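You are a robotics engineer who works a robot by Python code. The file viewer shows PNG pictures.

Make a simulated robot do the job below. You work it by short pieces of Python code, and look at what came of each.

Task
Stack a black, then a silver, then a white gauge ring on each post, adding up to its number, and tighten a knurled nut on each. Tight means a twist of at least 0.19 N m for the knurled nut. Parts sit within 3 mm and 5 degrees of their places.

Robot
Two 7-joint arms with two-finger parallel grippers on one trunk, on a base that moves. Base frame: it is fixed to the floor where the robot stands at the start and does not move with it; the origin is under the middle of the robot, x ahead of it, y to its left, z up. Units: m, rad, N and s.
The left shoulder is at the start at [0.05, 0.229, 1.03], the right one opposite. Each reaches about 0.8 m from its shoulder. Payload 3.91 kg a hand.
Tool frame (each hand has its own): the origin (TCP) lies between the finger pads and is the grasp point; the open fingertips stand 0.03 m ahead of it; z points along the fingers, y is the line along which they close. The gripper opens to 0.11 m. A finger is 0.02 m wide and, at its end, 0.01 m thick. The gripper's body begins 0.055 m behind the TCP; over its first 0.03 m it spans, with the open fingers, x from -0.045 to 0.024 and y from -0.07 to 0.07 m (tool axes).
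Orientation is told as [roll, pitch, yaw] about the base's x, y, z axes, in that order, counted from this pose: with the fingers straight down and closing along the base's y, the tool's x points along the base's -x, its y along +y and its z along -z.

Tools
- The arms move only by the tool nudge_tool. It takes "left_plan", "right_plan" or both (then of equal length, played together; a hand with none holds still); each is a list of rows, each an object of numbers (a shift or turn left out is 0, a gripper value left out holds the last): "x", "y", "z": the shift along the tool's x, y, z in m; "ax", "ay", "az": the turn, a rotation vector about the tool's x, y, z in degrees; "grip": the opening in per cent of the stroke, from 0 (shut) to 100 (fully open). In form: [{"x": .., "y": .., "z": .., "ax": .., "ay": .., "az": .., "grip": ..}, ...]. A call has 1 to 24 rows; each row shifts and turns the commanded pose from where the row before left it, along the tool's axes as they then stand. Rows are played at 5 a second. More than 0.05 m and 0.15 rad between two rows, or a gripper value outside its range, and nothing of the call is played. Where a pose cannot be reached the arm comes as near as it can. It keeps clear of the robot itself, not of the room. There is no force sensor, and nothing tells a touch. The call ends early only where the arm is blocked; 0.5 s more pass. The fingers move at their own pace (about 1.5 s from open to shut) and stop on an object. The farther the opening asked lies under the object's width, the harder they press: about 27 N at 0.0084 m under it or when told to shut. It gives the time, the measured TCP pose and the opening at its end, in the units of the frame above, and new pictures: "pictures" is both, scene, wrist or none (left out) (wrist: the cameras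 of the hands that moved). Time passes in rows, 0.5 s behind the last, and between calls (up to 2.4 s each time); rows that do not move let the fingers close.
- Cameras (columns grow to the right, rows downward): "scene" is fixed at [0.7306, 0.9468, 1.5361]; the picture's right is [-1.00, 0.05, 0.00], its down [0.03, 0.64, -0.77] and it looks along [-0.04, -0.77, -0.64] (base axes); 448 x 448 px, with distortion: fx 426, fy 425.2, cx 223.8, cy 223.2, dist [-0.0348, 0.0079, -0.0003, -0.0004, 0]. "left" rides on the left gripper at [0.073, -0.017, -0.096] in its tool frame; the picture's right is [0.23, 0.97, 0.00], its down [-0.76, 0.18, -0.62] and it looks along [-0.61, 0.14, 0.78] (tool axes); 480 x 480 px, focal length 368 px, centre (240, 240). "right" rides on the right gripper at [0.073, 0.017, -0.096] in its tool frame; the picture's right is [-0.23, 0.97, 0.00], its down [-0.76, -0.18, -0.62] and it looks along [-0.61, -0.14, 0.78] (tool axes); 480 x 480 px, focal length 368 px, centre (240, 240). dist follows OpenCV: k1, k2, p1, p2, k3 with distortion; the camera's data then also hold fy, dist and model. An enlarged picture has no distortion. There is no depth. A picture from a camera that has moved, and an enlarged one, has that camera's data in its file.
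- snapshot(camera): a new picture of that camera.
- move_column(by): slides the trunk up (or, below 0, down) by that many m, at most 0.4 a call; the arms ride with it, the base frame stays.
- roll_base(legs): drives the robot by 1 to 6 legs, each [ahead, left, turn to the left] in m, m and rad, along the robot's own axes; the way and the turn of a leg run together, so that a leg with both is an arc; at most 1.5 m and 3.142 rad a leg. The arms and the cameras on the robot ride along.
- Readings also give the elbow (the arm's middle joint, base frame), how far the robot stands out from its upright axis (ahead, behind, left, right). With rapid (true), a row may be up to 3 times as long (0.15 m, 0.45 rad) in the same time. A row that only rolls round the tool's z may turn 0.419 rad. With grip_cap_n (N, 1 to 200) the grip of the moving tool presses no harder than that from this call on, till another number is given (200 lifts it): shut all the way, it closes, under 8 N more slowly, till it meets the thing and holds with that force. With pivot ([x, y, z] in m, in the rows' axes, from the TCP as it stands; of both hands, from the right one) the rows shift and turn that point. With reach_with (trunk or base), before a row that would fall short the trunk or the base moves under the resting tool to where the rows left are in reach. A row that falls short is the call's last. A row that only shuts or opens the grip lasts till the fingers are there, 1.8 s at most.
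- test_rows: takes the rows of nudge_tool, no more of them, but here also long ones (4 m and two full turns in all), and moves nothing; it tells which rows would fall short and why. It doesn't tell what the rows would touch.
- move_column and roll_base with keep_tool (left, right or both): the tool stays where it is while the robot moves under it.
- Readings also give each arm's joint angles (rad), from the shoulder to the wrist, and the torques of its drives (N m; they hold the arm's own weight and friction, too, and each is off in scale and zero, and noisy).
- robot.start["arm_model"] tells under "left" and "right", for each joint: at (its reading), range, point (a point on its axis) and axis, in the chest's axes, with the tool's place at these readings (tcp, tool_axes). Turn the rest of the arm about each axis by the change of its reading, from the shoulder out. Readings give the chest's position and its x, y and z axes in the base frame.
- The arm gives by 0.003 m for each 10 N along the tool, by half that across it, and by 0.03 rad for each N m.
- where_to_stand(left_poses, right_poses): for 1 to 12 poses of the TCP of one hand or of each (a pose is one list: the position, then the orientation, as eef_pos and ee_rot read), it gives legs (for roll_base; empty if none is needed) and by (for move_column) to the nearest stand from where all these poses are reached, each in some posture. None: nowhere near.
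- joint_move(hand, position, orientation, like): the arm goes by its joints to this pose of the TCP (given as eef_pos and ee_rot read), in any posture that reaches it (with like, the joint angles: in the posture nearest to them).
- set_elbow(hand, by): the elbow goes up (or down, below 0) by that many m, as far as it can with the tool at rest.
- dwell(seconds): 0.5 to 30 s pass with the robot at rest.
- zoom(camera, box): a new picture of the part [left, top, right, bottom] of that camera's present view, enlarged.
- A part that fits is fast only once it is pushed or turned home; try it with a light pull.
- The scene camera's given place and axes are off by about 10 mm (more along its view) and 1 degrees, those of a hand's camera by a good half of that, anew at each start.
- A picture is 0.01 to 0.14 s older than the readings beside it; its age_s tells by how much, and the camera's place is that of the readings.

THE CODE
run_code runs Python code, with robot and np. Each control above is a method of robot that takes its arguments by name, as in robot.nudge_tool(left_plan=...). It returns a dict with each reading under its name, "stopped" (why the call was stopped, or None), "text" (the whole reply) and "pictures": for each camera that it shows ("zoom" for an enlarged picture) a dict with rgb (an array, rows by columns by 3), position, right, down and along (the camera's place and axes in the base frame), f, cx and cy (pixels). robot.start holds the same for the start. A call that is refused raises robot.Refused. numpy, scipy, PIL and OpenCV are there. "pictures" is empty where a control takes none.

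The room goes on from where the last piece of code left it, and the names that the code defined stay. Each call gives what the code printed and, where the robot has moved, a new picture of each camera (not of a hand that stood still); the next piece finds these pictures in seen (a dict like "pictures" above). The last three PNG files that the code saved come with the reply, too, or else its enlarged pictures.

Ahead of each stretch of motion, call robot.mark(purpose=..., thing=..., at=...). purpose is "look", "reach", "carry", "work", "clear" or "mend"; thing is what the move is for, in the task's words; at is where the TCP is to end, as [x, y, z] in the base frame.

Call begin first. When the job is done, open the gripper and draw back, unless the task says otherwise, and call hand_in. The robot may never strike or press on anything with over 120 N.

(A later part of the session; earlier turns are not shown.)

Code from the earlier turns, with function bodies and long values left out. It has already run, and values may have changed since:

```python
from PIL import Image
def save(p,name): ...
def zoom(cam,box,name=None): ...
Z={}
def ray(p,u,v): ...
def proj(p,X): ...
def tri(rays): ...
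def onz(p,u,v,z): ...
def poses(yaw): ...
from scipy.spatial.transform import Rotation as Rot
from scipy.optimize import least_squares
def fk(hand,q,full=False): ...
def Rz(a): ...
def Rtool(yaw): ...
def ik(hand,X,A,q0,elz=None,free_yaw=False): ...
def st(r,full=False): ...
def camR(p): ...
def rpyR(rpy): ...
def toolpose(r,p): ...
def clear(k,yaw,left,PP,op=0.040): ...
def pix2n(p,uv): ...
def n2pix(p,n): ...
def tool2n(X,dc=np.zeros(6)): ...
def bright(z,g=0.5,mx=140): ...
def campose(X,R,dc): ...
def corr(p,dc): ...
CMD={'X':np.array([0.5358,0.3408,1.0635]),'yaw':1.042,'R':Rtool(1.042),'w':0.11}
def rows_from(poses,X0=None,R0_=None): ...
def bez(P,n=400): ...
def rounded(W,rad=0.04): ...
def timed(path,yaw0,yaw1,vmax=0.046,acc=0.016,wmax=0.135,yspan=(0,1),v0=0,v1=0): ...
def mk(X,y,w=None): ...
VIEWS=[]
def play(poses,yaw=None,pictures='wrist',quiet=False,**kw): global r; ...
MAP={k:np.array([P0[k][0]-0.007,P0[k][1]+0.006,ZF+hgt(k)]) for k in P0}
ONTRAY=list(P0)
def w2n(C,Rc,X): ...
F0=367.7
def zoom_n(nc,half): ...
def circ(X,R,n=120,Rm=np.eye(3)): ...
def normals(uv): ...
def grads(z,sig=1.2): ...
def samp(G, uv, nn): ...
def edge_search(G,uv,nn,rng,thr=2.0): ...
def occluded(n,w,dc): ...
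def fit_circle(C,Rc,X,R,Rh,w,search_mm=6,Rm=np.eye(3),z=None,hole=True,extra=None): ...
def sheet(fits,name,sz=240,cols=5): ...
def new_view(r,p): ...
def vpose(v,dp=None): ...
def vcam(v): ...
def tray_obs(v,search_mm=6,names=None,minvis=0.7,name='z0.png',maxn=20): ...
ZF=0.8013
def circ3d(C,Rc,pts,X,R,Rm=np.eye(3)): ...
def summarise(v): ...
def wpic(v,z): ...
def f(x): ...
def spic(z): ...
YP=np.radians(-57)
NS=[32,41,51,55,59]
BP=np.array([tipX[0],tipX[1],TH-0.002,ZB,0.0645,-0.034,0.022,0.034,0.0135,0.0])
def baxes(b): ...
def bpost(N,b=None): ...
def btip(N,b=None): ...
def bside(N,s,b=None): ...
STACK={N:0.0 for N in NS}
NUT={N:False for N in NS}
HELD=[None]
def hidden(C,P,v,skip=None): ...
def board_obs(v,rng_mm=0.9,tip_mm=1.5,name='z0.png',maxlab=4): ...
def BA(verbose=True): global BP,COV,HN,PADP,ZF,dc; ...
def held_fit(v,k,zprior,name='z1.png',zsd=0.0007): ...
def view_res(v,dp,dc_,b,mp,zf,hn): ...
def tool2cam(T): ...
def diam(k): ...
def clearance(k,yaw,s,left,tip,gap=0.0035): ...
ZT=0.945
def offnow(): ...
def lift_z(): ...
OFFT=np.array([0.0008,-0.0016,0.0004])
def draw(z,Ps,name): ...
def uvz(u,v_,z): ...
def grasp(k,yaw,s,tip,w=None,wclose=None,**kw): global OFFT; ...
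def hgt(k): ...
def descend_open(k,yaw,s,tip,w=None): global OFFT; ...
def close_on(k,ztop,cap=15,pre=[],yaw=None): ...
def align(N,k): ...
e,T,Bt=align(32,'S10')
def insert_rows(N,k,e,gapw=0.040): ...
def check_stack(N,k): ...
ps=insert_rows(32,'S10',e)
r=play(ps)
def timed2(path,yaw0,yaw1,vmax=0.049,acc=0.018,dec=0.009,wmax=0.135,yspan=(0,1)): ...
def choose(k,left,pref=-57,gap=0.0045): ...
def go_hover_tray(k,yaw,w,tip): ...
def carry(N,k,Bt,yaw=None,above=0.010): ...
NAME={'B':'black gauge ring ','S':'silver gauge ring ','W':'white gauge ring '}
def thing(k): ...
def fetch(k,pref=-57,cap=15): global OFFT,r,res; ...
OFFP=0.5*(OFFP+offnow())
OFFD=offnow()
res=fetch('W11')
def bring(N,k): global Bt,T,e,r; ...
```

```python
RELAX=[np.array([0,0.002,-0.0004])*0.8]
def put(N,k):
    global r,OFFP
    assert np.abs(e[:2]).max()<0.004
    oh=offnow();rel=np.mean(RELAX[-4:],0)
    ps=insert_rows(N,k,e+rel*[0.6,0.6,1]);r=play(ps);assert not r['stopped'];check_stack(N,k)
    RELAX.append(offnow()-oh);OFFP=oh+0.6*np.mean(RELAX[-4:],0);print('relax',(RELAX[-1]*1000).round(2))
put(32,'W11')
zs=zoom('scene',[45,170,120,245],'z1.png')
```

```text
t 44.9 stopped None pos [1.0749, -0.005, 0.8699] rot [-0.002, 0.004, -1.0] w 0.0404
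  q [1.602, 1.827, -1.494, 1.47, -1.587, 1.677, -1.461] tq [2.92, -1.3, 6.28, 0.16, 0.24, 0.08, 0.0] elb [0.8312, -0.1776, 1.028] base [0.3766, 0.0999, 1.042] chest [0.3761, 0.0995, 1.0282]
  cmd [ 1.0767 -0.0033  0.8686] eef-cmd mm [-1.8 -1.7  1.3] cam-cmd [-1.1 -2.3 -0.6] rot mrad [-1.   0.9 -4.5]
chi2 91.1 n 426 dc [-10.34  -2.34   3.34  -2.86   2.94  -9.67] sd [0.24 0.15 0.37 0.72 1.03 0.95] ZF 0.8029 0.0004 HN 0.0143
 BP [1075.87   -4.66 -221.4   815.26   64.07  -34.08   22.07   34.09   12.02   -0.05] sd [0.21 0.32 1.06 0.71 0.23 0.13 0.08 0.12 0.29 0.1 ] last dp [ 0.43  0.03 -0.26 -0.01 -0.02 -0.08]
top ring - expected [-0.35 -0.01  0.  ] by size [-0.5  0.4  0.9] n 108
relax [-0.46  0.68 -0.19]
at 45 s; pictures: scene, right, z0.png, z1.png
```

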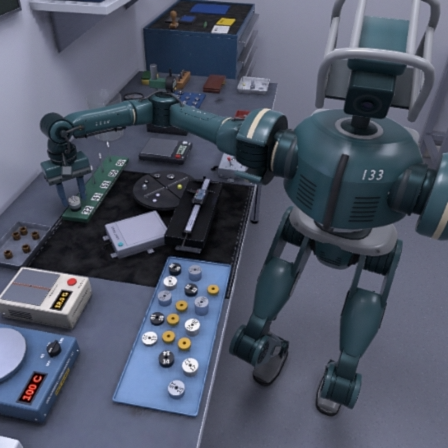

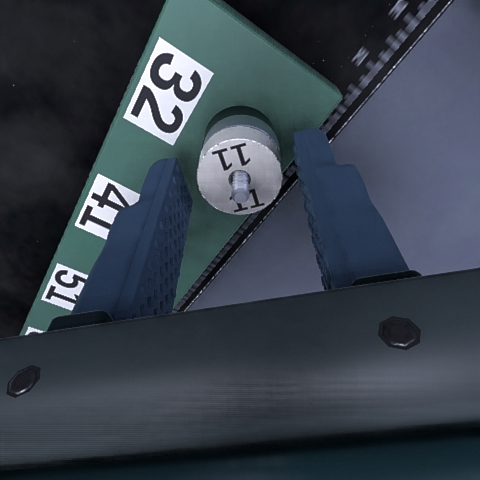

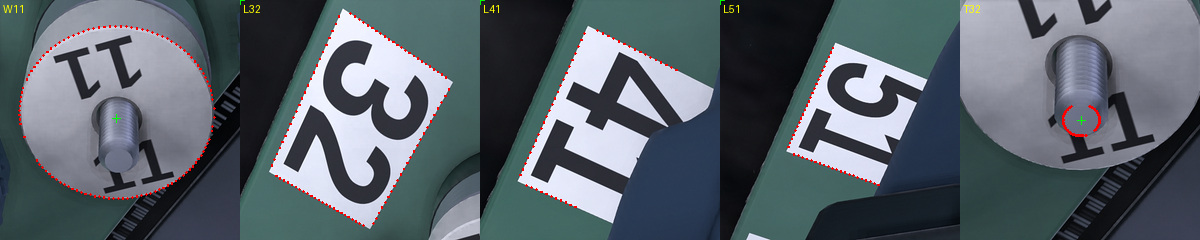

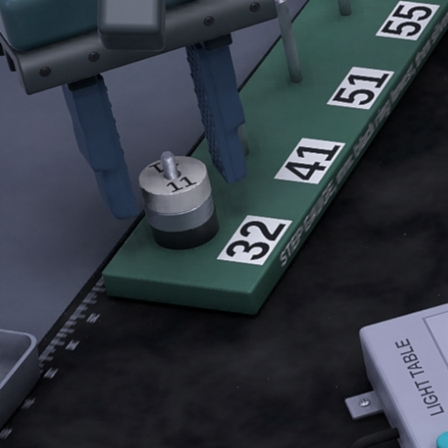

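```python
res=fetch('B16');bring(41,'B16')
```

```text
B16 yaw -58 tip 0.007 clear 8.1
t 48.2 stopped None pos [0.7937, 0.2353, 0.8855] rot [-0.006, 0.005, -1.022] w 0.0392
  q [1.541, 1.339, -1.375, 2.288, -1.457, 1.695, -0.124] tq [1.12, -0.03, -1.47, 0.46, -0.19, 0.71, -0.14] elb [0.8981, -0.0451, 1.0341] base [0.3766, 0.1, 1.042] chest [0.3744, 0.1023, 1.0334]
  cmd [0.7946 0.2325 0.8759] eef-cmd mm [-0.9  2.8  9.6] cam-cmd [-1.1  1.7  9.8] rot mrad [ 0.4  9.  -8.1]
 hover off [-0.4  2.1  9.4] ['S25', 'W16', 'B16']
t 49.4 stopped stopped in row 4 (right hand): the arm was blocked; the commanded pose is now the measured one pos [0.7958, 0.2409, 0.8836] rot [-0.01, 0.04, -1.035] w 0.0395
  q [1.522, 1.342, -1.361, 2.269, -1.457, 1.663, -0.133] tq [3.82, 0.53, 1.16, 1.29, 0.76, 0.76, -0.17] elb [0.8994, -0.0462, 1.0316] base [0.3766, 0.0998, 1.042] chest [0.3753, 0.1011, 1.0323]
  cmd [0.7952 0.2312 0.833 ] eef-cmd mm [ 0.6  9.7 50.6] cam-cmd [ 0.5 10.4 49.8] rot mrad [ 28.9  28.1 -23.8]
time_s: 49.4
left_eef_pos: [0.272, 0.6856, 1.0729]
left_ee_rot: [0.001, 0.001, 1.04]
left_gripper_width: 0.1101
left_joint angles: [-0.454, 2.316, 0.597, 1.422, 2.218, -1.67, 0.272]
left_joint torques: [9.84, 6.09, 3.83, -5.64, -0.08, 0.08, -0.1]
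left_elbow: [0.0715, 0.4656, 1.2207]
right_eef_pos: [0.7958, 0.2409, 0.8836]
right_ee_rot: [-0.01, 0.04, -1.035]
right_gripper_width: 0.0395
right_joint angles: [1.522, 1.342, -1.361, 2.269, -1.457, 1.663, -0.133]
right_joint torques: [3.82, 0.53, 1.16, 1.29, 0.76, 0.76, -0.17]
right_elbow: [0.8994, -0.0462, 1.0316]
right joints allow a turn about the tool's z of: [3.142, -2.793]
trunk travel left (down, up): [-0.254, 0.249]
robot x, y, heading: [0.3766, 0.0998, 1.042]
stands out: [0.496, 0.295, 0.521, 0.589]
chest position: [0.3753, 0.1011, 1.0323]
chest axes: [[0.5067, 0.8621, 0.0001], [-0.8621, 0.5067, -0.001], [-0.0009, 0.0004, 1.0]]
stopped in row 4 (right hand): the arm was blocked; the commanded pose is now the measured one
Traceback (most recent call last):
  File "code43", line 1, in <module>
    res=fetch('B16');bring(41,'B16')
  File "code40", line 45, in fetch
    r=play(mk(X,y),yw,quiet=True);assert not r['stopped']
                                         ^^^^^^^^^^^^^^^^
AssertionError
at 49 s; pictures: scene, right, 207_zoom.png, 208_zoom.png, 209_zoom.png
```

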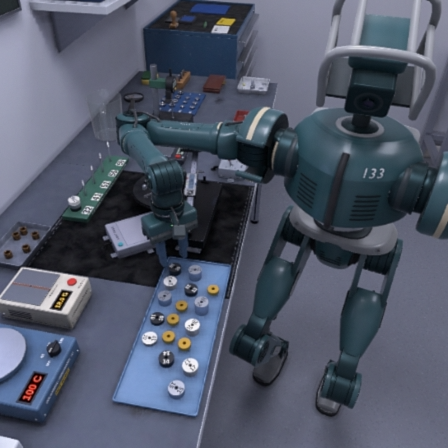

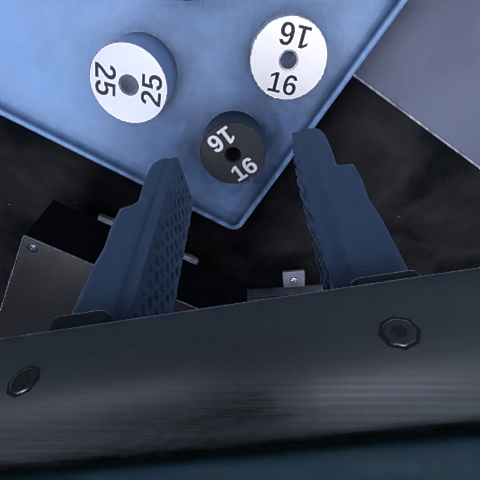

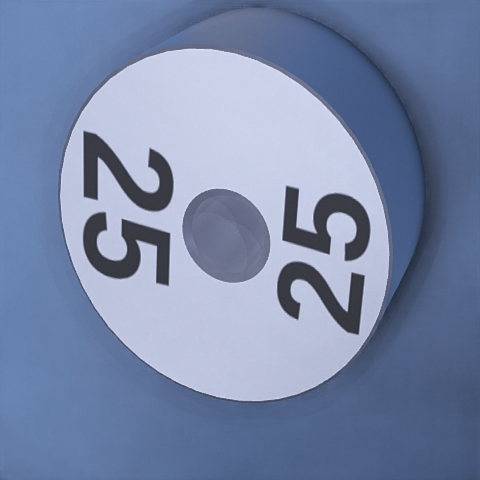

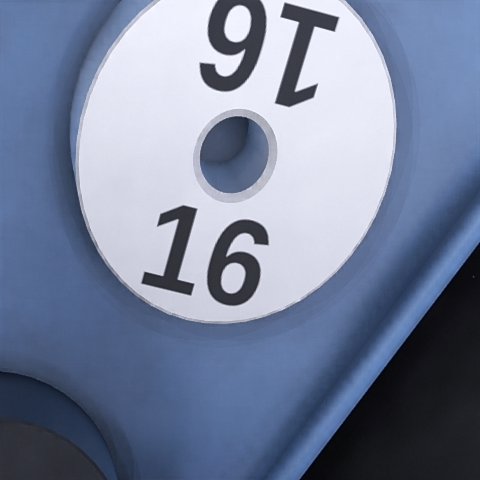

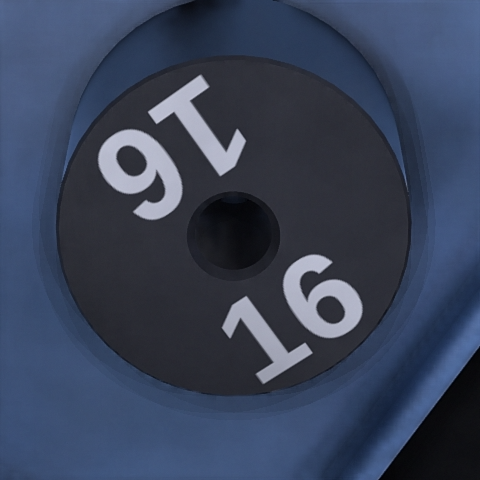

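```python
v=new_view(r,r['pictures']['right'])
a=zoom('scene',[140,205,215,280]);Image.fromarray(bright(a,0.55,220)).resize((896,896),Image.BICUBIC).save('z0.png')
b=zoom('right',[0,120,330,450]);Image.fromarray(bright(b,0.5,200)).resize((960,960),Image.BICUBIC).save('z1.png')
c=zoom('scene',[90,90,290,290]);Image.fromarray(bright(c,0.7,220)).resize((896,896),Image.BICUBIC).save('z2.png')
```

```text
at 49 s; pictures: z0.png, z1.png, z2.png
```

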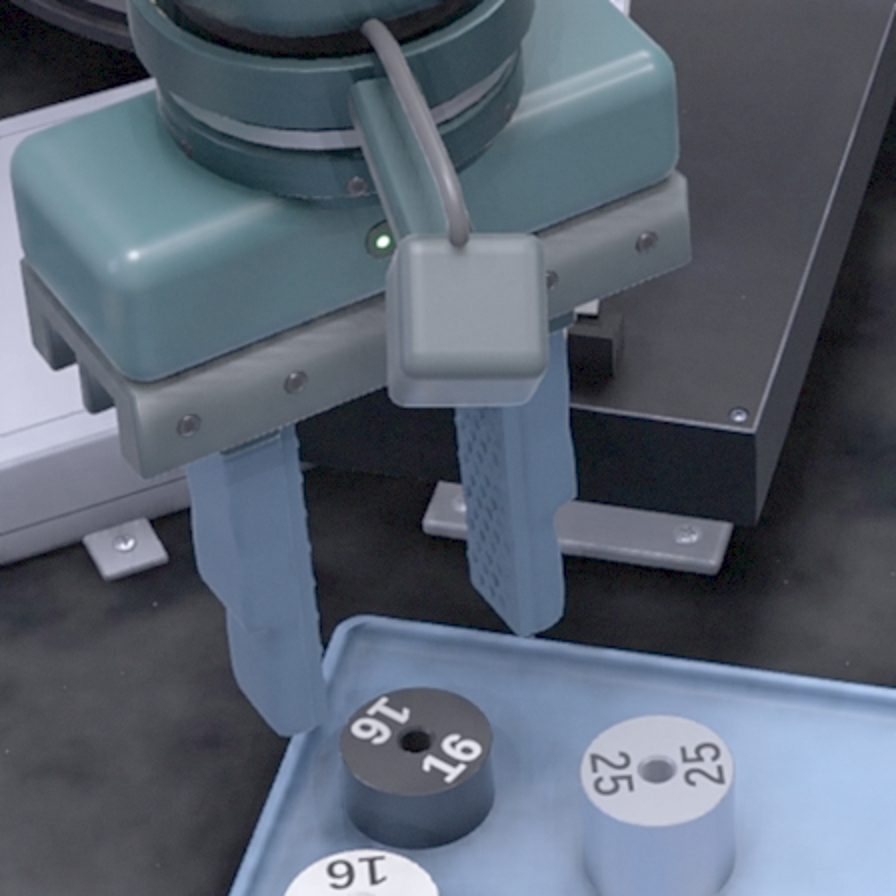

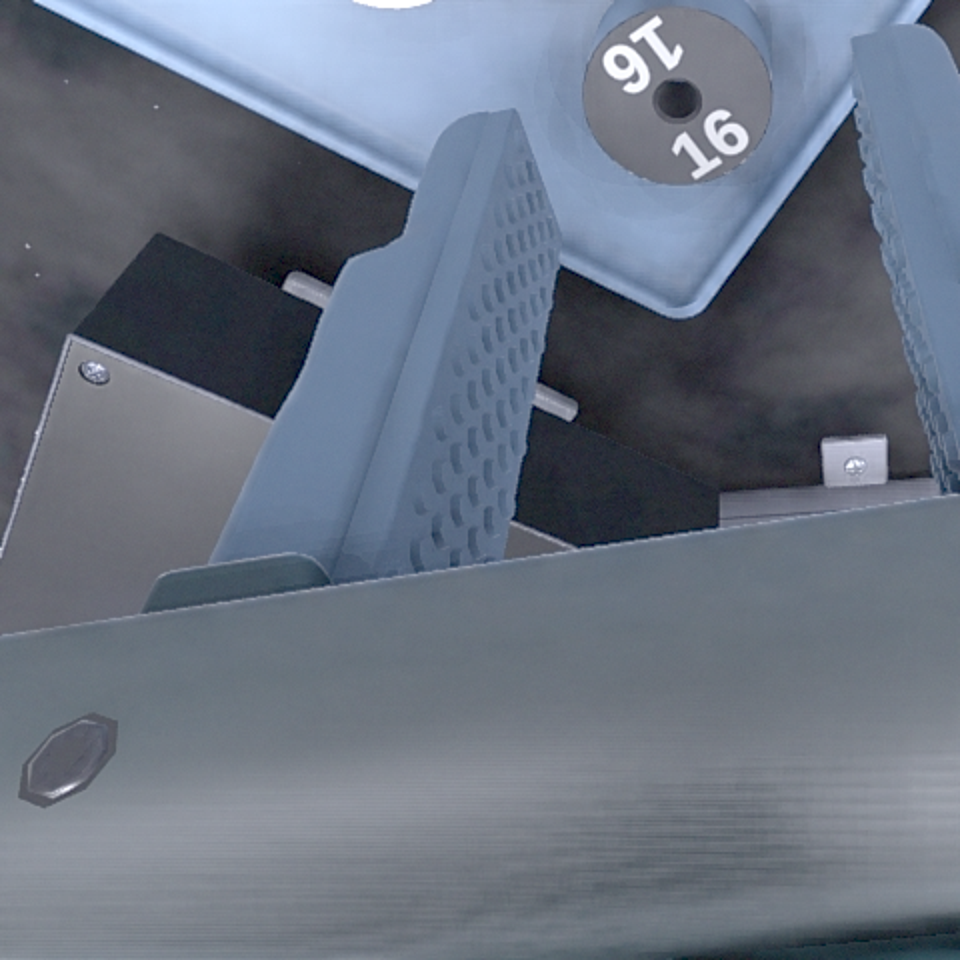

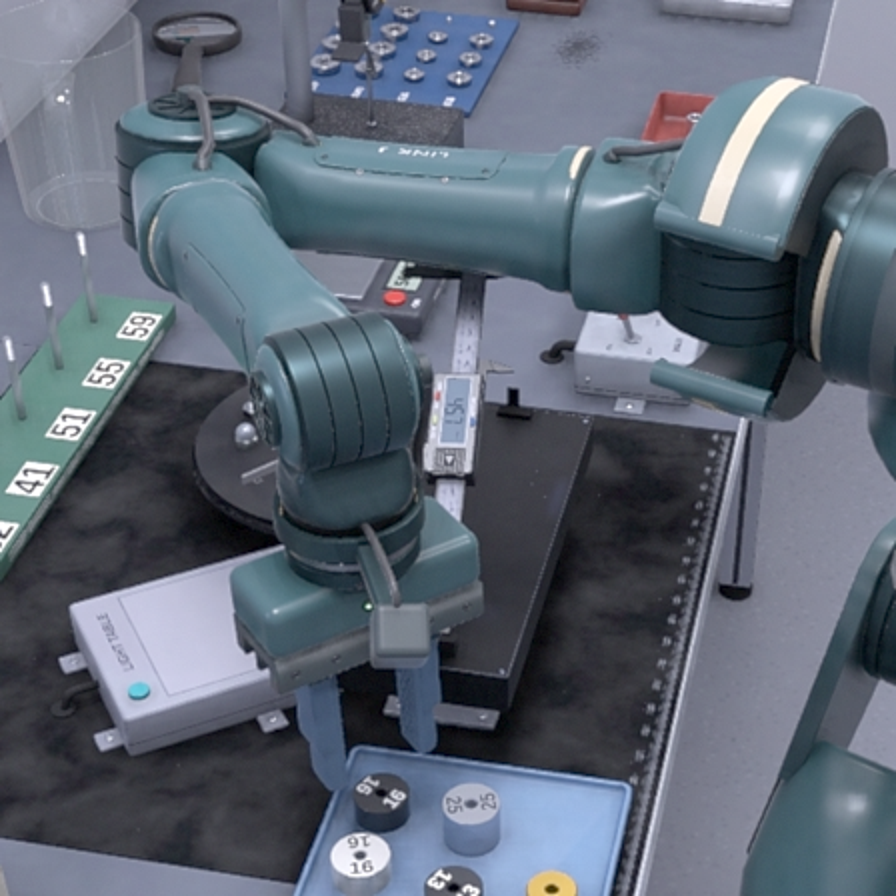

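```python
def spic2(z): return spic(z)
qa=spic(a);qb=wpic(v,b);qc=spic(c)
for nm,ua,ub in [('screw',(738,414),(93,371)),('top corner',(757,430),(71,336)),('bot corner',(753,525),(160,234)),('tab screw',(124,543),(855,466))]:
    X_,e_=tri([ray(qa,ua[0]/2,ua[1]/2),ray(qb,ub[0]/2,ub[1]/2)]);print(nm,X_.round(4),np.round(e_,4))
Xt,Rt=vpose(v)
for nm,P_ in [('tip-y',[0,-0.025,0.03]),('tip+y',[0,0.025,0.03]),('body',[-0.045,0,-0.055])]:
    W_=Xt+Rt@P_;print(nm,W_.round(4),2*proj(qa,W_).round(0))
qf=spic(Z['f'])
for z_ in (0.85,0.87,0.89):
    print(z_,[onz(qf,*uv,z_).round(3).tolist() for uv in [(343,180),(312,268),(305,292)]])
Image.fromarray(bright(Z['f'],0.6,220)).crop((260,160,400,320)).resize((840,960),Image.BICUBIC).save('z0.png')
d=zoom('scene',[165,135,240,210]);Image.fromarray(bright(d,0.6,220)).resize((896,896),Image.BICUBIC).save('z1.png')
Image.fromarray(bright({'rgb':VIEWS[1]['rgb']},0.5,200)).crop((0,60,200,360)).resize((640,960),Image.BICUBIC).save('z2.png')
```

```text
screw [0.7311 0.1995 0.8753] [0.0002 0.0002]
top corner [0.7275 0.2021 0.8731] [0.0003 0.0003]
bot corner [0.7285 0.2033 0.8493] [0. 0.]
tab screw [0.8618 0.1506 0.7972] [0.0009 0.0009]
tip-y [0.7735 0.2294 0.8535] [522. 604.]
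tip+y [0.8165 0.2549 0.853 ] [290. 704.]
body [0.8202 0.201  0.9364] [258. 184.]
0.85 [[0.716, -0.1, 0.85], [0.766, 0.14, 0.85], [0.775, 0.193, 0.85]]
0.87 [[0.717, -0.07, 0.87], [0.765, 0.163, 0.87], [0.774, 0.215, 0.87]]
0.89 [[0.717, -0.039, 0.89], [0.764, 0.187, 0.89], [0.772, 0.237, 0.89]]
at 49 s; pictures: z0.png, z1.png, z2.png
```

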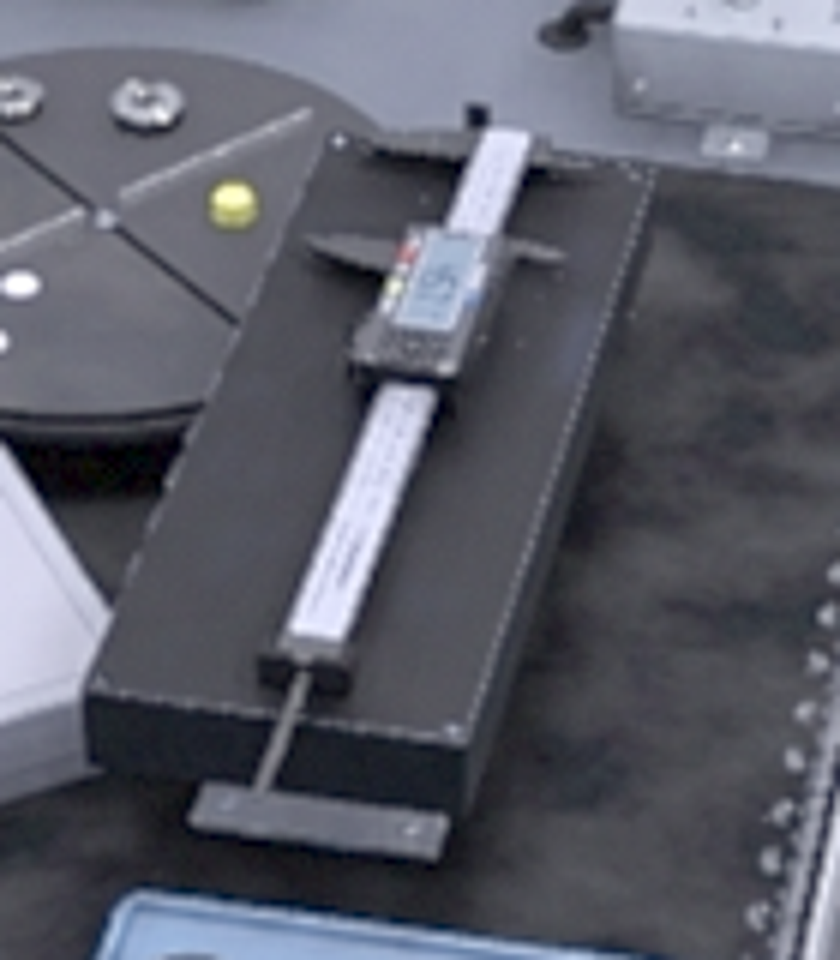

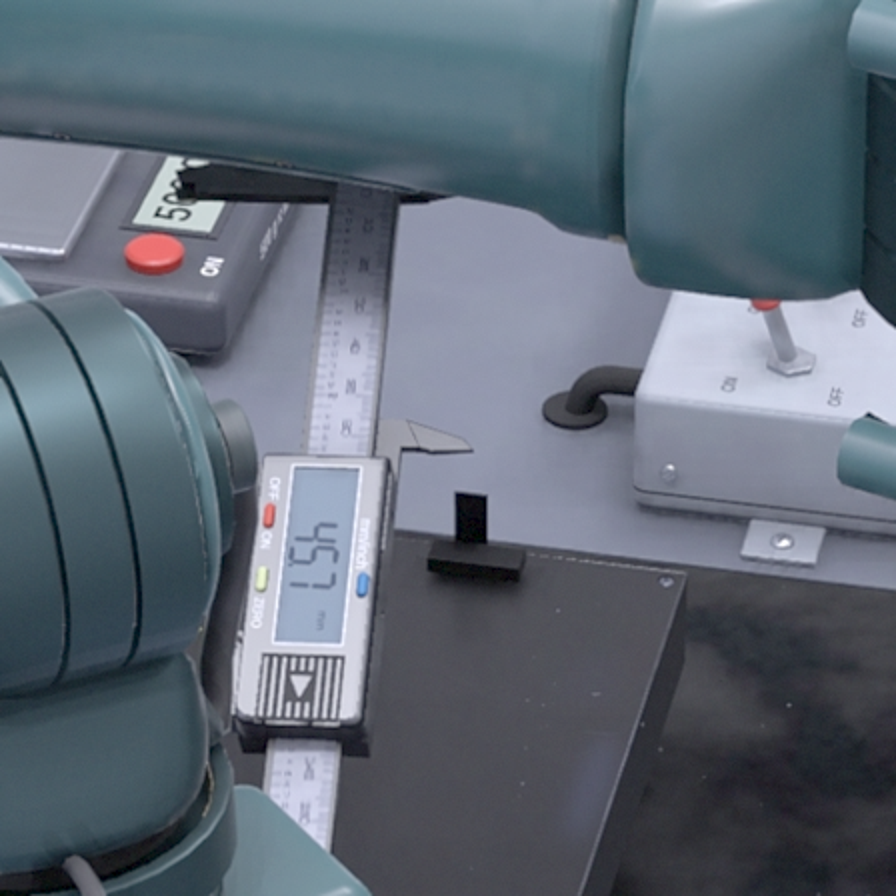

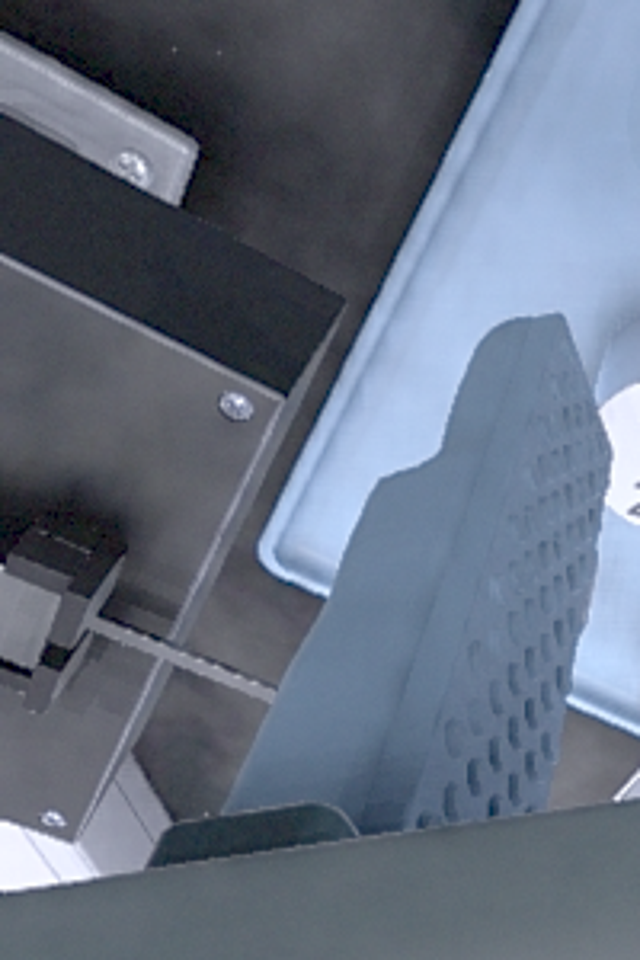

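```python
qd=spic(d)
# rod in the earlier hand view
v1=VIEWS[1];q1=wpic(v1,dict(f=F0,cx=240,cy=240))
for nm,uf,u1 in [('rod root',(260+305/6,160+668/6),(95/3.2,60+622/3.2)),('near screw',(260+453/6,160+731/6),(235/3.2,60+405/3.2)),('far screw',(260+105/6,160+686/6),(52/3.2,60+820/3.2))]:
    X_,e_=tri([ray(qf,*uf),ray(q1,*u1)]);print(nm,X_.round(4),np.round(e_,4))
    if nm=='rod root': root=X_
zc_=root[2]
pts0={nm:onz(qf,260+u/6,160+v_/6,zc_+dz) for nm,u,v_,dz in [('far',507,130,0.002),('near',315,640,0.002),('rodend',262,795,0),('disp',440,280,0.010),('sliderfront',410,372,0.010)]}
for k_,p_ in pts0.items(): print(k_,p_.round(4),round(np.linalg.norm(p_-root),4))
ax0=pts0['far']-pts0['near'];print('yaw0',np.degrees(np.arctan2(ax0[1],ax0[0])))
for nm,uv,z_ in [('far rest',(476,558),0.883),('far stop top',(471,494),0.897),('far corner',(686,573),0.874)]: print(nm,onz(qd,uv[0]/2,uv[1]/2,z_).round(4))
# present pose: pivot on the platform edge; unknown yaw, tilt, slide, side shift
edge=root+ (pts0['rodend']-root)/np.linalg.norm(pts0['rodend']-root)*0.015;edge[2]=0.875
a0=np.arctan2(ax0[1],ax0[0])
def P_now(x,s,up):
    ax=np.array([np.cos(a0+x[0])*np.cos(x[1]),np.sin(a0+x[0])*np.cos(x[1]),np.sin(x[1])]);side=np.array([-np.sin(a0+x[0]),np.cos(a0+x[0]),0]);n=np.cross(ax,side)
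    return edge+side*x[3]+ax*(s+0.015+x[2])+n*up
sd_=np.linalg.norm((pts0['disp']-root)[:2]);sf=np.linalg.norm((pts0['sliderfront']-root)[:2])
def f(x):
    e=[proj(qd,P_now(x,sd_,0.010))*2-[319,555],proj(qd,P_now(x,sf,0.010))*2-[300,722]]
    for uv,qq in [((365,190),qd),((302,800),qd),((585,305),qa)]:
        A,B=proj(qq,P_now(x,0.0,0.002))*2,proj(qq,P_now(x,0.2,0.002))*2;t=(B-A)/np.linalg.norm(B-A);e.append([((np.array(uv)-A)@[t[1],-t[0]])*(0.3 if qq is qa else 1)])
    return np.r_[np.concatenate(e)/3,x[2]/0.004,x[3]/0.004]
s=least_squares(f,[0,0.5,0,0]);print('dyaw,tilt deg',np.degrees(s.x[:2]).round(1),s.x[2:].round(4),s.fun.round(1))
print('edge',edge.round(4),'far end now',P_now(s.x,np.linalg.norm(pts0['far']-root),0).round(4),'root',P_now(s.x,0,0).round(4),'rod end',P_now(s.x,-0.0457,0).round(4))
g_=zoom('right',[40,140,200,300]);Image.fromarray(bright(g_,0.5,160)).resize((960,960),Image.BICUBIC).save('z0.png')
h_=zoom('scene',[170,212,210,252]);Image.fromarray(bright(h_,0.5,200)).resize((896,896),Image.BICUBIC).save('z1.png')
```

```text
rod root [0.7654 0.1826 0.8781] [0.0017 0.0017]
near screw [0.7308 0.1956 0.8708] [0. 0.]
far screw [0.815  0.1763 0.8708] [0.0007 0.0007]
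far [ 0.7142 -0.0491  0.8801] 0.2373
near [0.7639 0.1722 0.8801] 0.0107
rodend [0.7752 0.2251 0.8781] 0.0436
disp [0.7332 0.0346 0.8881] 0.1518
sliderfront [0.7411 0.0753 0.8881] 0.1105
yaw0 -102.65977830962085
far rest [ 0.7216 -0.0317  0.883 ]
far stop top [ 0.7225 -0.0371  0.897 ]
far corner [ 0.6727 -0.038   0.874 ]
dyaw,tilt deg [ 7.7 20.1] [-0.0066 -0.0015] [ 0.5  0.7  1.2 -0.8 -0.6 -0.6 -2.2 -1.6 -0.4]
edge [0.7687 0.1972 0.875 ] far end now [ 0.7472 -0.0325  0.9595] root [0.7666 0.1895 0.8779] rod end [0.7703 0.2322 0.8622]
at 49 s; pictures: z0.png, z1.png
```

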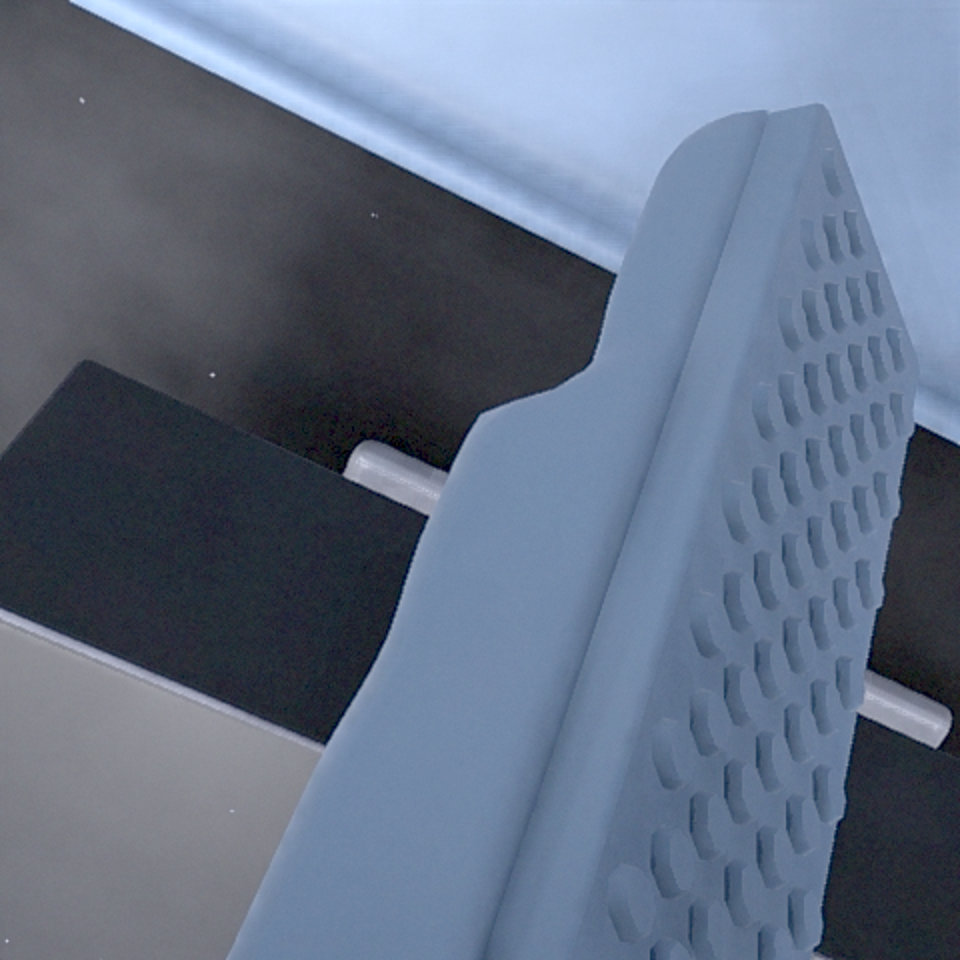

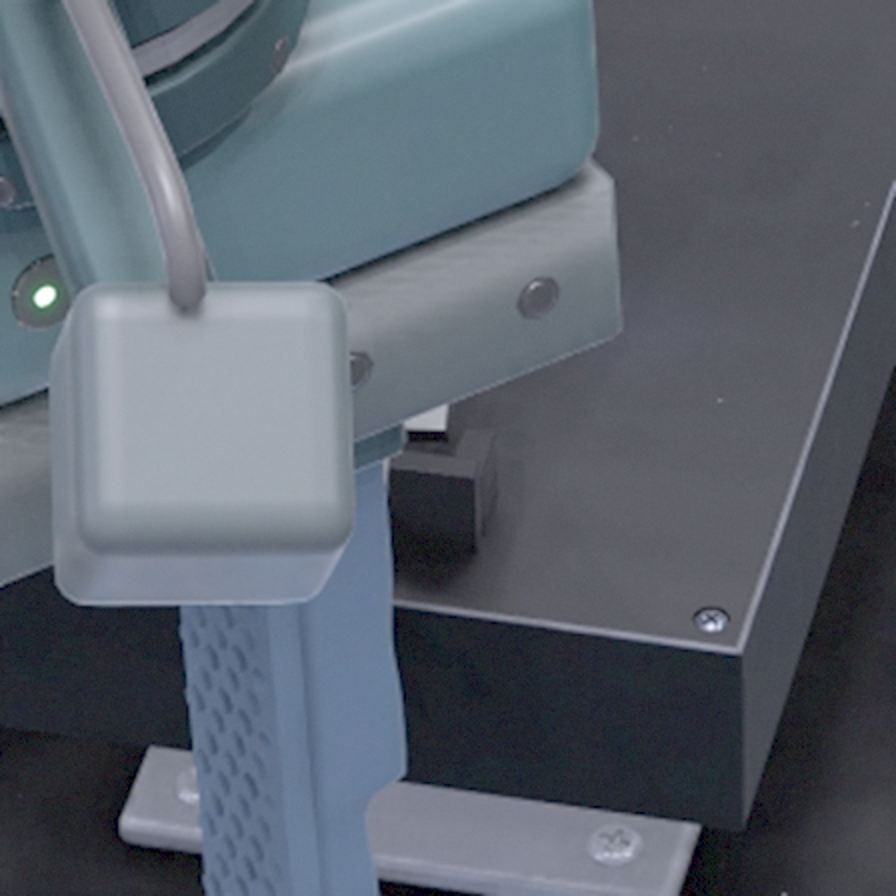

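```python
VIEWS.pop();CMD['X']=Xt.copy();CMD['R']=Rt.copy()
robot.mark(purpose='mend',thing='caliper tipped by the fingertip',at=[0.799,0.234,0.92])
def rel(d,n,**kw):
    X0=CMD['X'].copy();return play([(X0+np.array(d)*(i+1)/n,CMD['R'],None) for i in range(n)],**kw)
def look_cal():
    global qd,qa
    d=zoom('scene',[165,150,240,225]);a=zoom('scene',[160,205,220,265]);qd=spic(d);qa=spic(a)
    Image.fromarray(np.hstack([bright(d,0.6,220),bright(a,0.5,200)])).resize((1792,896),Image.BICUBIC).save('z0.png')
r=rel([0.001,-0.002,0.007],5);look_cal()
```

```text
t 50.7 stopped None pos [0.7972, 0.2378, 0.8851] rot [-0.004, 0.034, -1.029] w 0.0367
  q [1.525, 1.351, -1.354, 2.281, -1.456, 1.674, -0.136] tq [7.01, -0.59, 4.08, 0.48, 0.63, 0.54, 0.0] elb [0.8997, -0.0479, 1.0326] base [0.3766, 0.0999, 1.042] chest [0.3755, 0.101, 1.0327]
  cmd [0.7968 0.2393 0.8902] eef-cmd mm [ 0.4 -1.5 -5.1] cam-cmd [ 0.2 -2.  -5.2] rot mrad [-3.7 -7.8  7.2]
at 51 s; pictures: scene, right, z0.png
```

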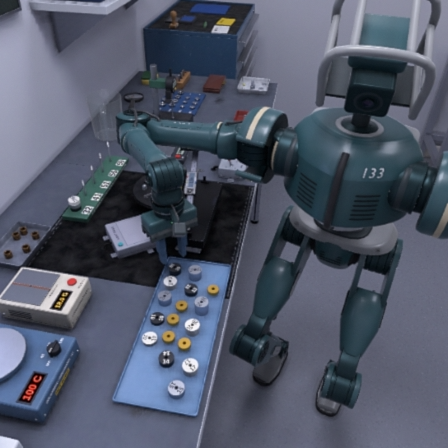

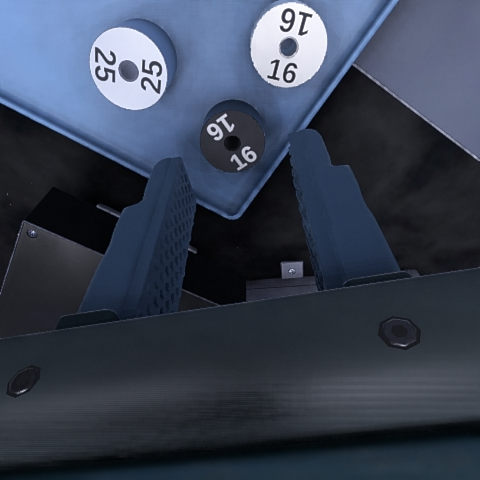

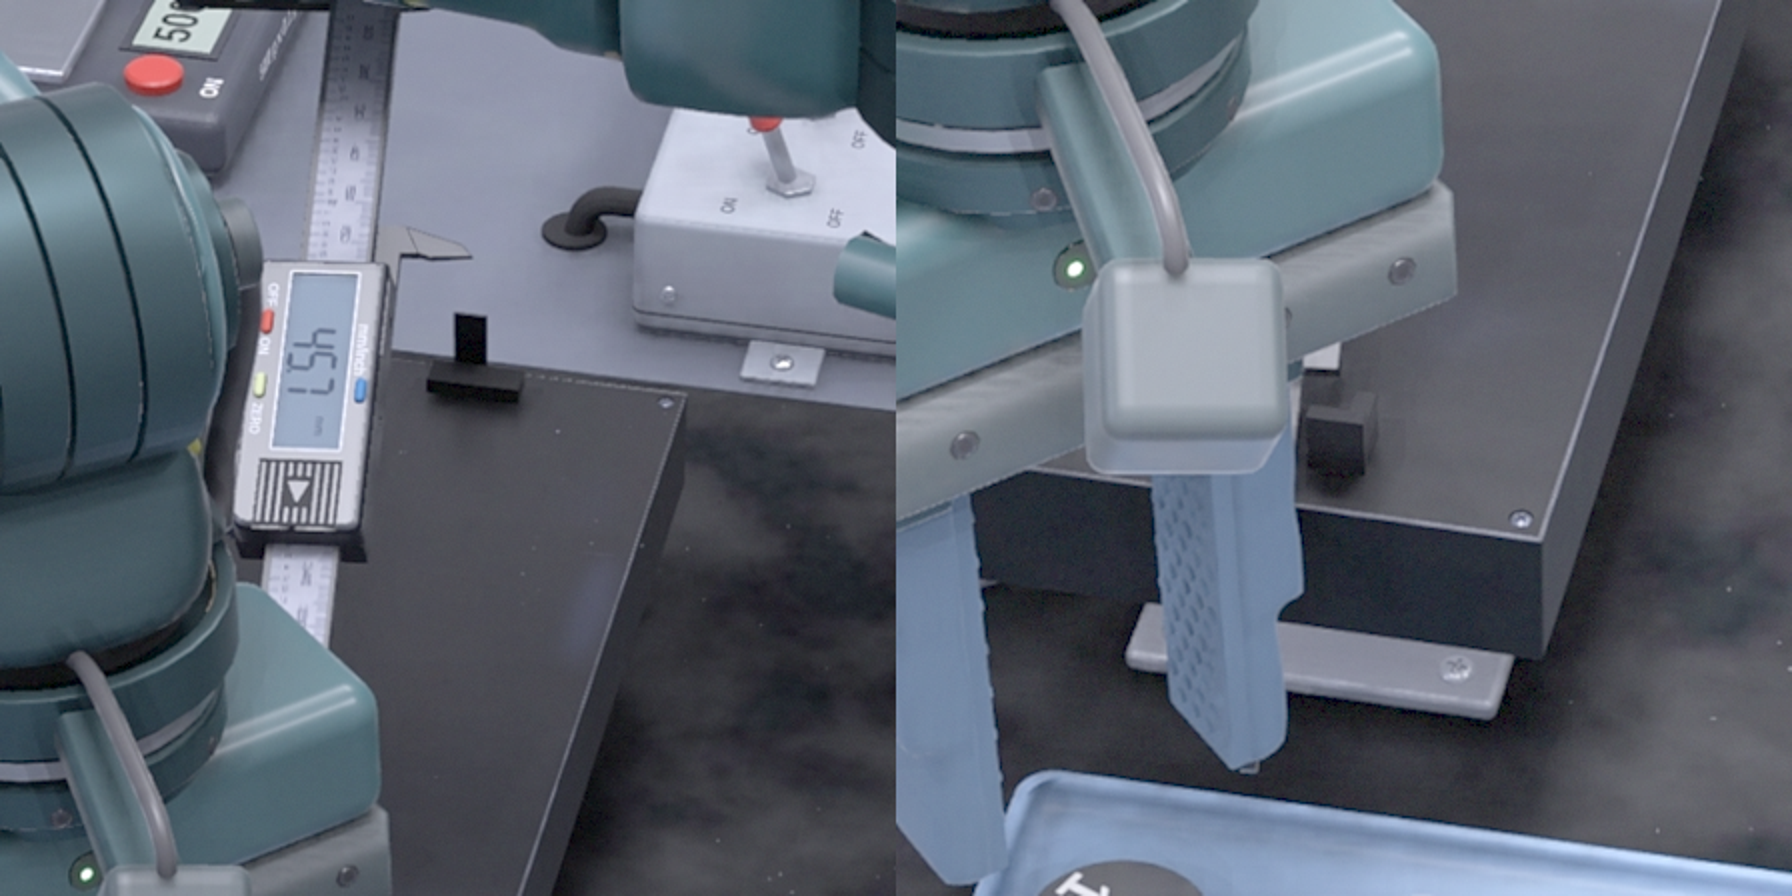

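```python
def cal_fit(disp,front,beams,rodend=None):
    def f(x):
        e=[proj(qd,P_now(x,sd_,0.010))*2-disp,proj(qd,P_now(x,sf,0.010))*2-front]
        for uv in beams:
            A,B=proj(qd,P_now(x,0.0,0.002))*2,proj(qd,P_now(x,0.2,0.002))*2;t=(B-A)/np.linalg.norm(B-A);e.append([((np.array(uv)-A)@[t[1],-t[0]])])
        if rodend is not None: e.append((proj(qa,P_now(x,-0.0457,0))*2-rodend)*0.5)
        return np.r_[np.concatenate(e)/3,x[2]/0.006,x[3]/0.004]
    s=least_squares(f,[0,0.3,0,0]);print('dyaw,tilt deg',np.degrees(s.x[:2]).round(1),'slide,side',s.x[2:].round(4),s.fun.round(1))
cal_fit([318,360],[298,527],[(365,10),(298,600)],[354,768])
r=rel([0.0015,-0.002,0.006],5);look_cal()
```

```text
dyaw,tilt deg [ 6.3 26. ] slide,side [-0.0107  0.0004] [ 0.4 -1.2  0.4  1.7 -0.3 -0.4 -0.2 -1.  -1.8  0.1]
t 52.4 stopped None pos [0.7984, 0.2346, 0.893] rot [-0.006, 0.034, -1.027] w 0.037
  q [1.538, 1.358, -1.344, 2.279, -1.438, 1.691, -0.145] tq [7.28, -0.07, 4.31, -0.49, 0.46, 0.36, -0.05] elb [0.9007, -0.0513, 1.0358] base [0.3766, 0.0999, 1.042] chest [0.3754, 0.1009, 1.0328]
  cmd [0.7983 0.2373 0.8962] eef-cmd mm [ 0.1 -2.7 -3.2] cam-cmd [ 1.1 -2.8 -5.2] rot mrad [-4.8 -7.2 10.8]
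at 53 s; pictures: scene, right, z0.png
```

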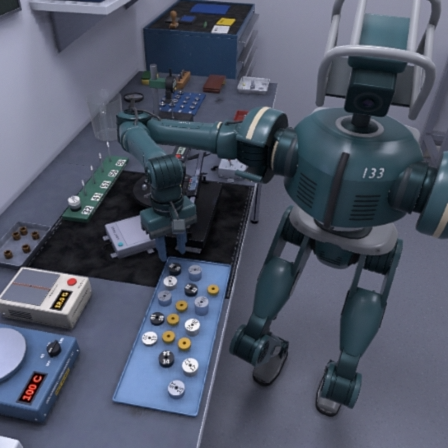

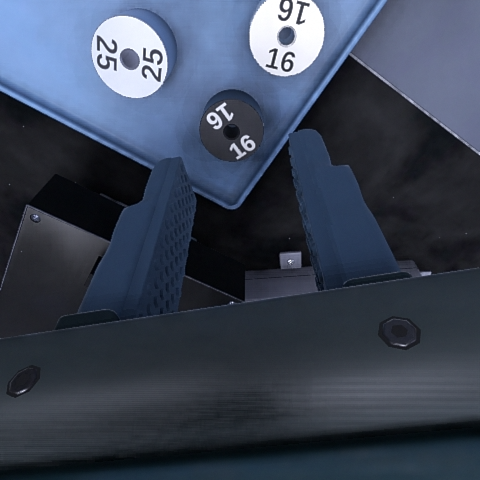

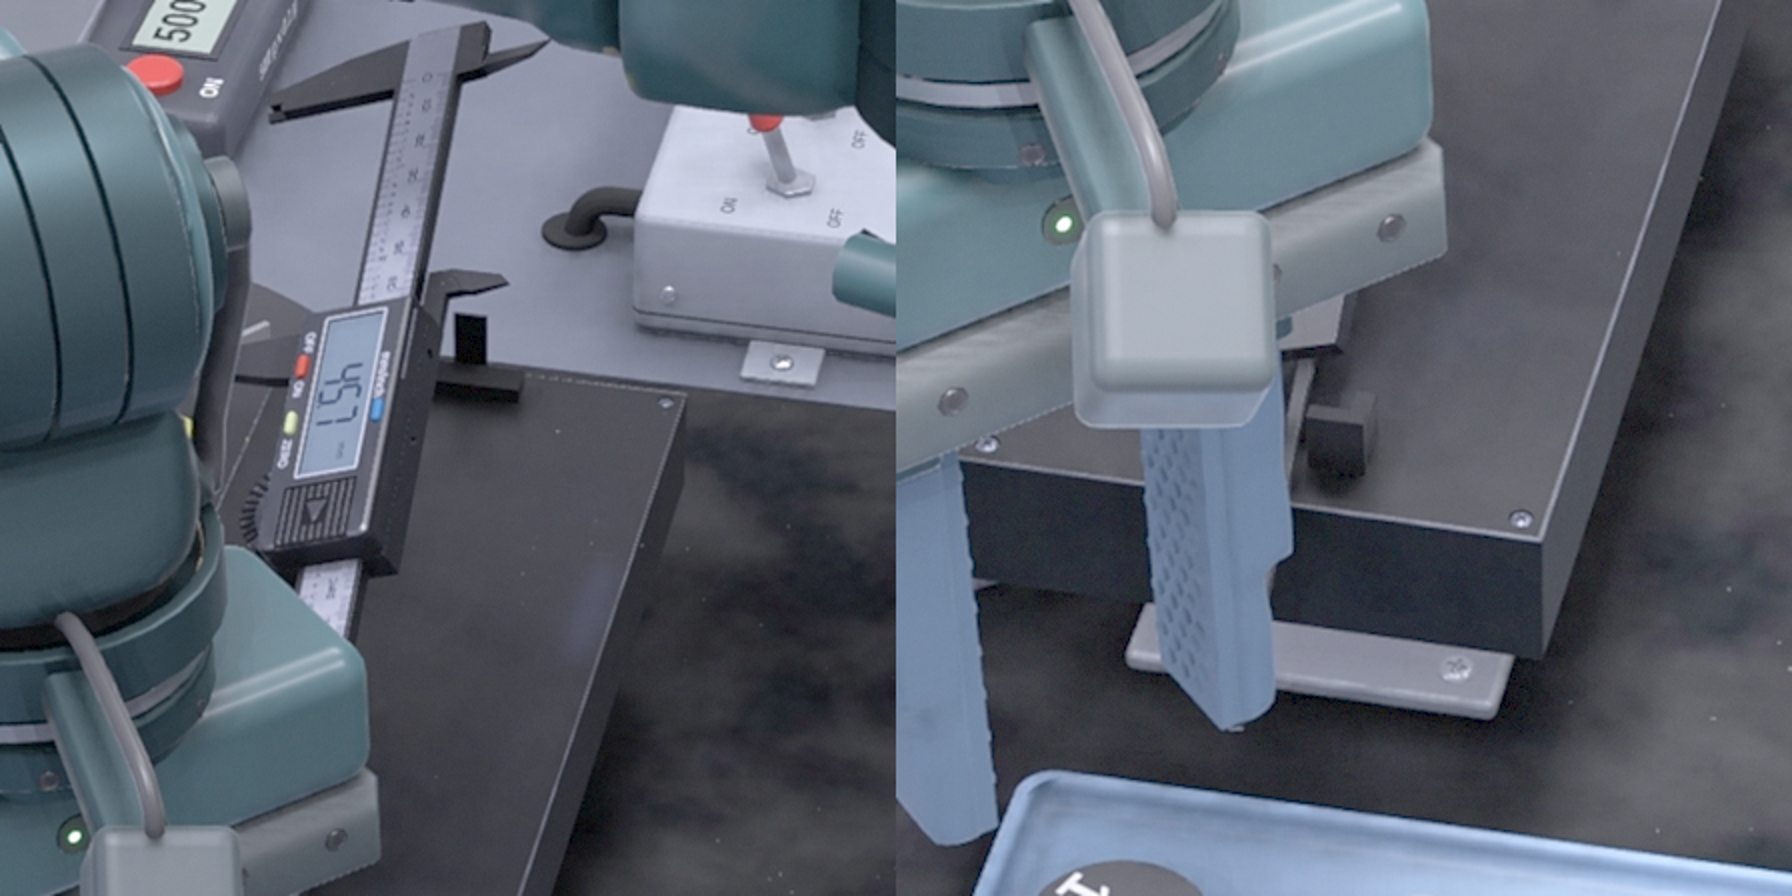

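```python
def P_roll(x,s,up,lat=0):
    ax=np.array([np.cos(a0+x[0])*np.cos(x[1]),np.sin(a0+x[0])*np.cos(x[1]),np.sin(x[1])]);side=np.array([-np.sin(a0+x[0]),np.cos(a0+x[0]),0]);n=np.cross(ax,side)
    Rr=Rot.from_rotvec(ax*x[4]).as_matrix()
    return edge+side*x[3]+ax*(s+0.015+x[2])+Rr@(n*up+side*lat)
Lc=np.linalg.norm(pts0['far']-root)
jaw0=onz(qf,260+362/6,160+143/6,root[2]);sd0=np.array([-np.sin(a0),np.cos(a0),0]);axx=np.array([np.cos(a0),np.sin(a0),0]);js,jl=(jaw0-root)@axx,(jaw0-root)@sd0;print(js,jl)
def cal_fit2(disp,far,jaw,near,rodend):
    def f(x):
        e=[proj(qd,P_roll(x,sd_,0.008))*2-disp,proj(qd,P_roll(x,Lc,0.002))*2-far,proj(qd,P_roll(x,js,0,jl))*2-jaw,proj(qa,P_roll(x,0.006,0))*2-near]
        if rodend is not None: e.append((proj(qa,P_roll(x,-0.0457,0))*2-rodend)*0.5)
        return np.r_[np.concatenate(e)/4,x[2]/0.006,x[3]/0.004]
    s=least_squares(f,[0,0.3,0,0,0]);print('dyaw,tilt,roll deg',np.degrees(s.x[[0,1,4]]).round(1),'slide,side',s.x[2:4].round(4),s.fun.round(1))
    print('far',P_roll(s.x,Lc,0).round(4),'jaw',P_roll(s.x,js,0,jl).round(4),'root',P_roll(s.x,0,0).round(4));return s.x
cal_fit2([341,390],[440,30],[272,113],[1305-896,352],[1232-896,728])
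```

```text
0.22547236293249176 0.040183049912805226
dyaw,tilt,roll deg [  2.8  21.1 -22.7] slide,side [0.0024 0.0013] [  4.3 -11.3  -1.9   3.4  -0.6   2.2  -2.    7.8   1.1  -6.6   0.4   0.3]
far [ 0.7292 -0.0371  0.9668] jaw [ 0.7666 -0.0381  0.9481] root [0.7672 0.181  0.8813]
at 53 s; pictures: none, as the robot has not moved
```

```python
r=rel([0.001,0.0,0.009],5);look_cal()
```

```text
t 54.0 stopped None pos [0.8006, 0.2348, 0.9019] rot [-0.006, 0.032, -1.027] w 0.0375
  q [1.553, 1.353, -1.326, 2.269, -1.417, 1.716, -0.145] tq [7.65, -1.1, 4.82, -0.64, 0.21, 0.13, 0.0] elb [0.8994, -0.0489, 1.0369] base [0.3766, 0.0999, 1.042] chest [0.3754, 0.1008, 1.0327]
  cmd [0.7993 0.2373 0.9052] eef-cmd mm [ 1.3 -2.5 -3.3] cam-cmd [-0.8 -3.  -4.3] rot mrad [-7.9 -6.4  9.2]
at 54 s; pictures: scene, right, z0.png
```

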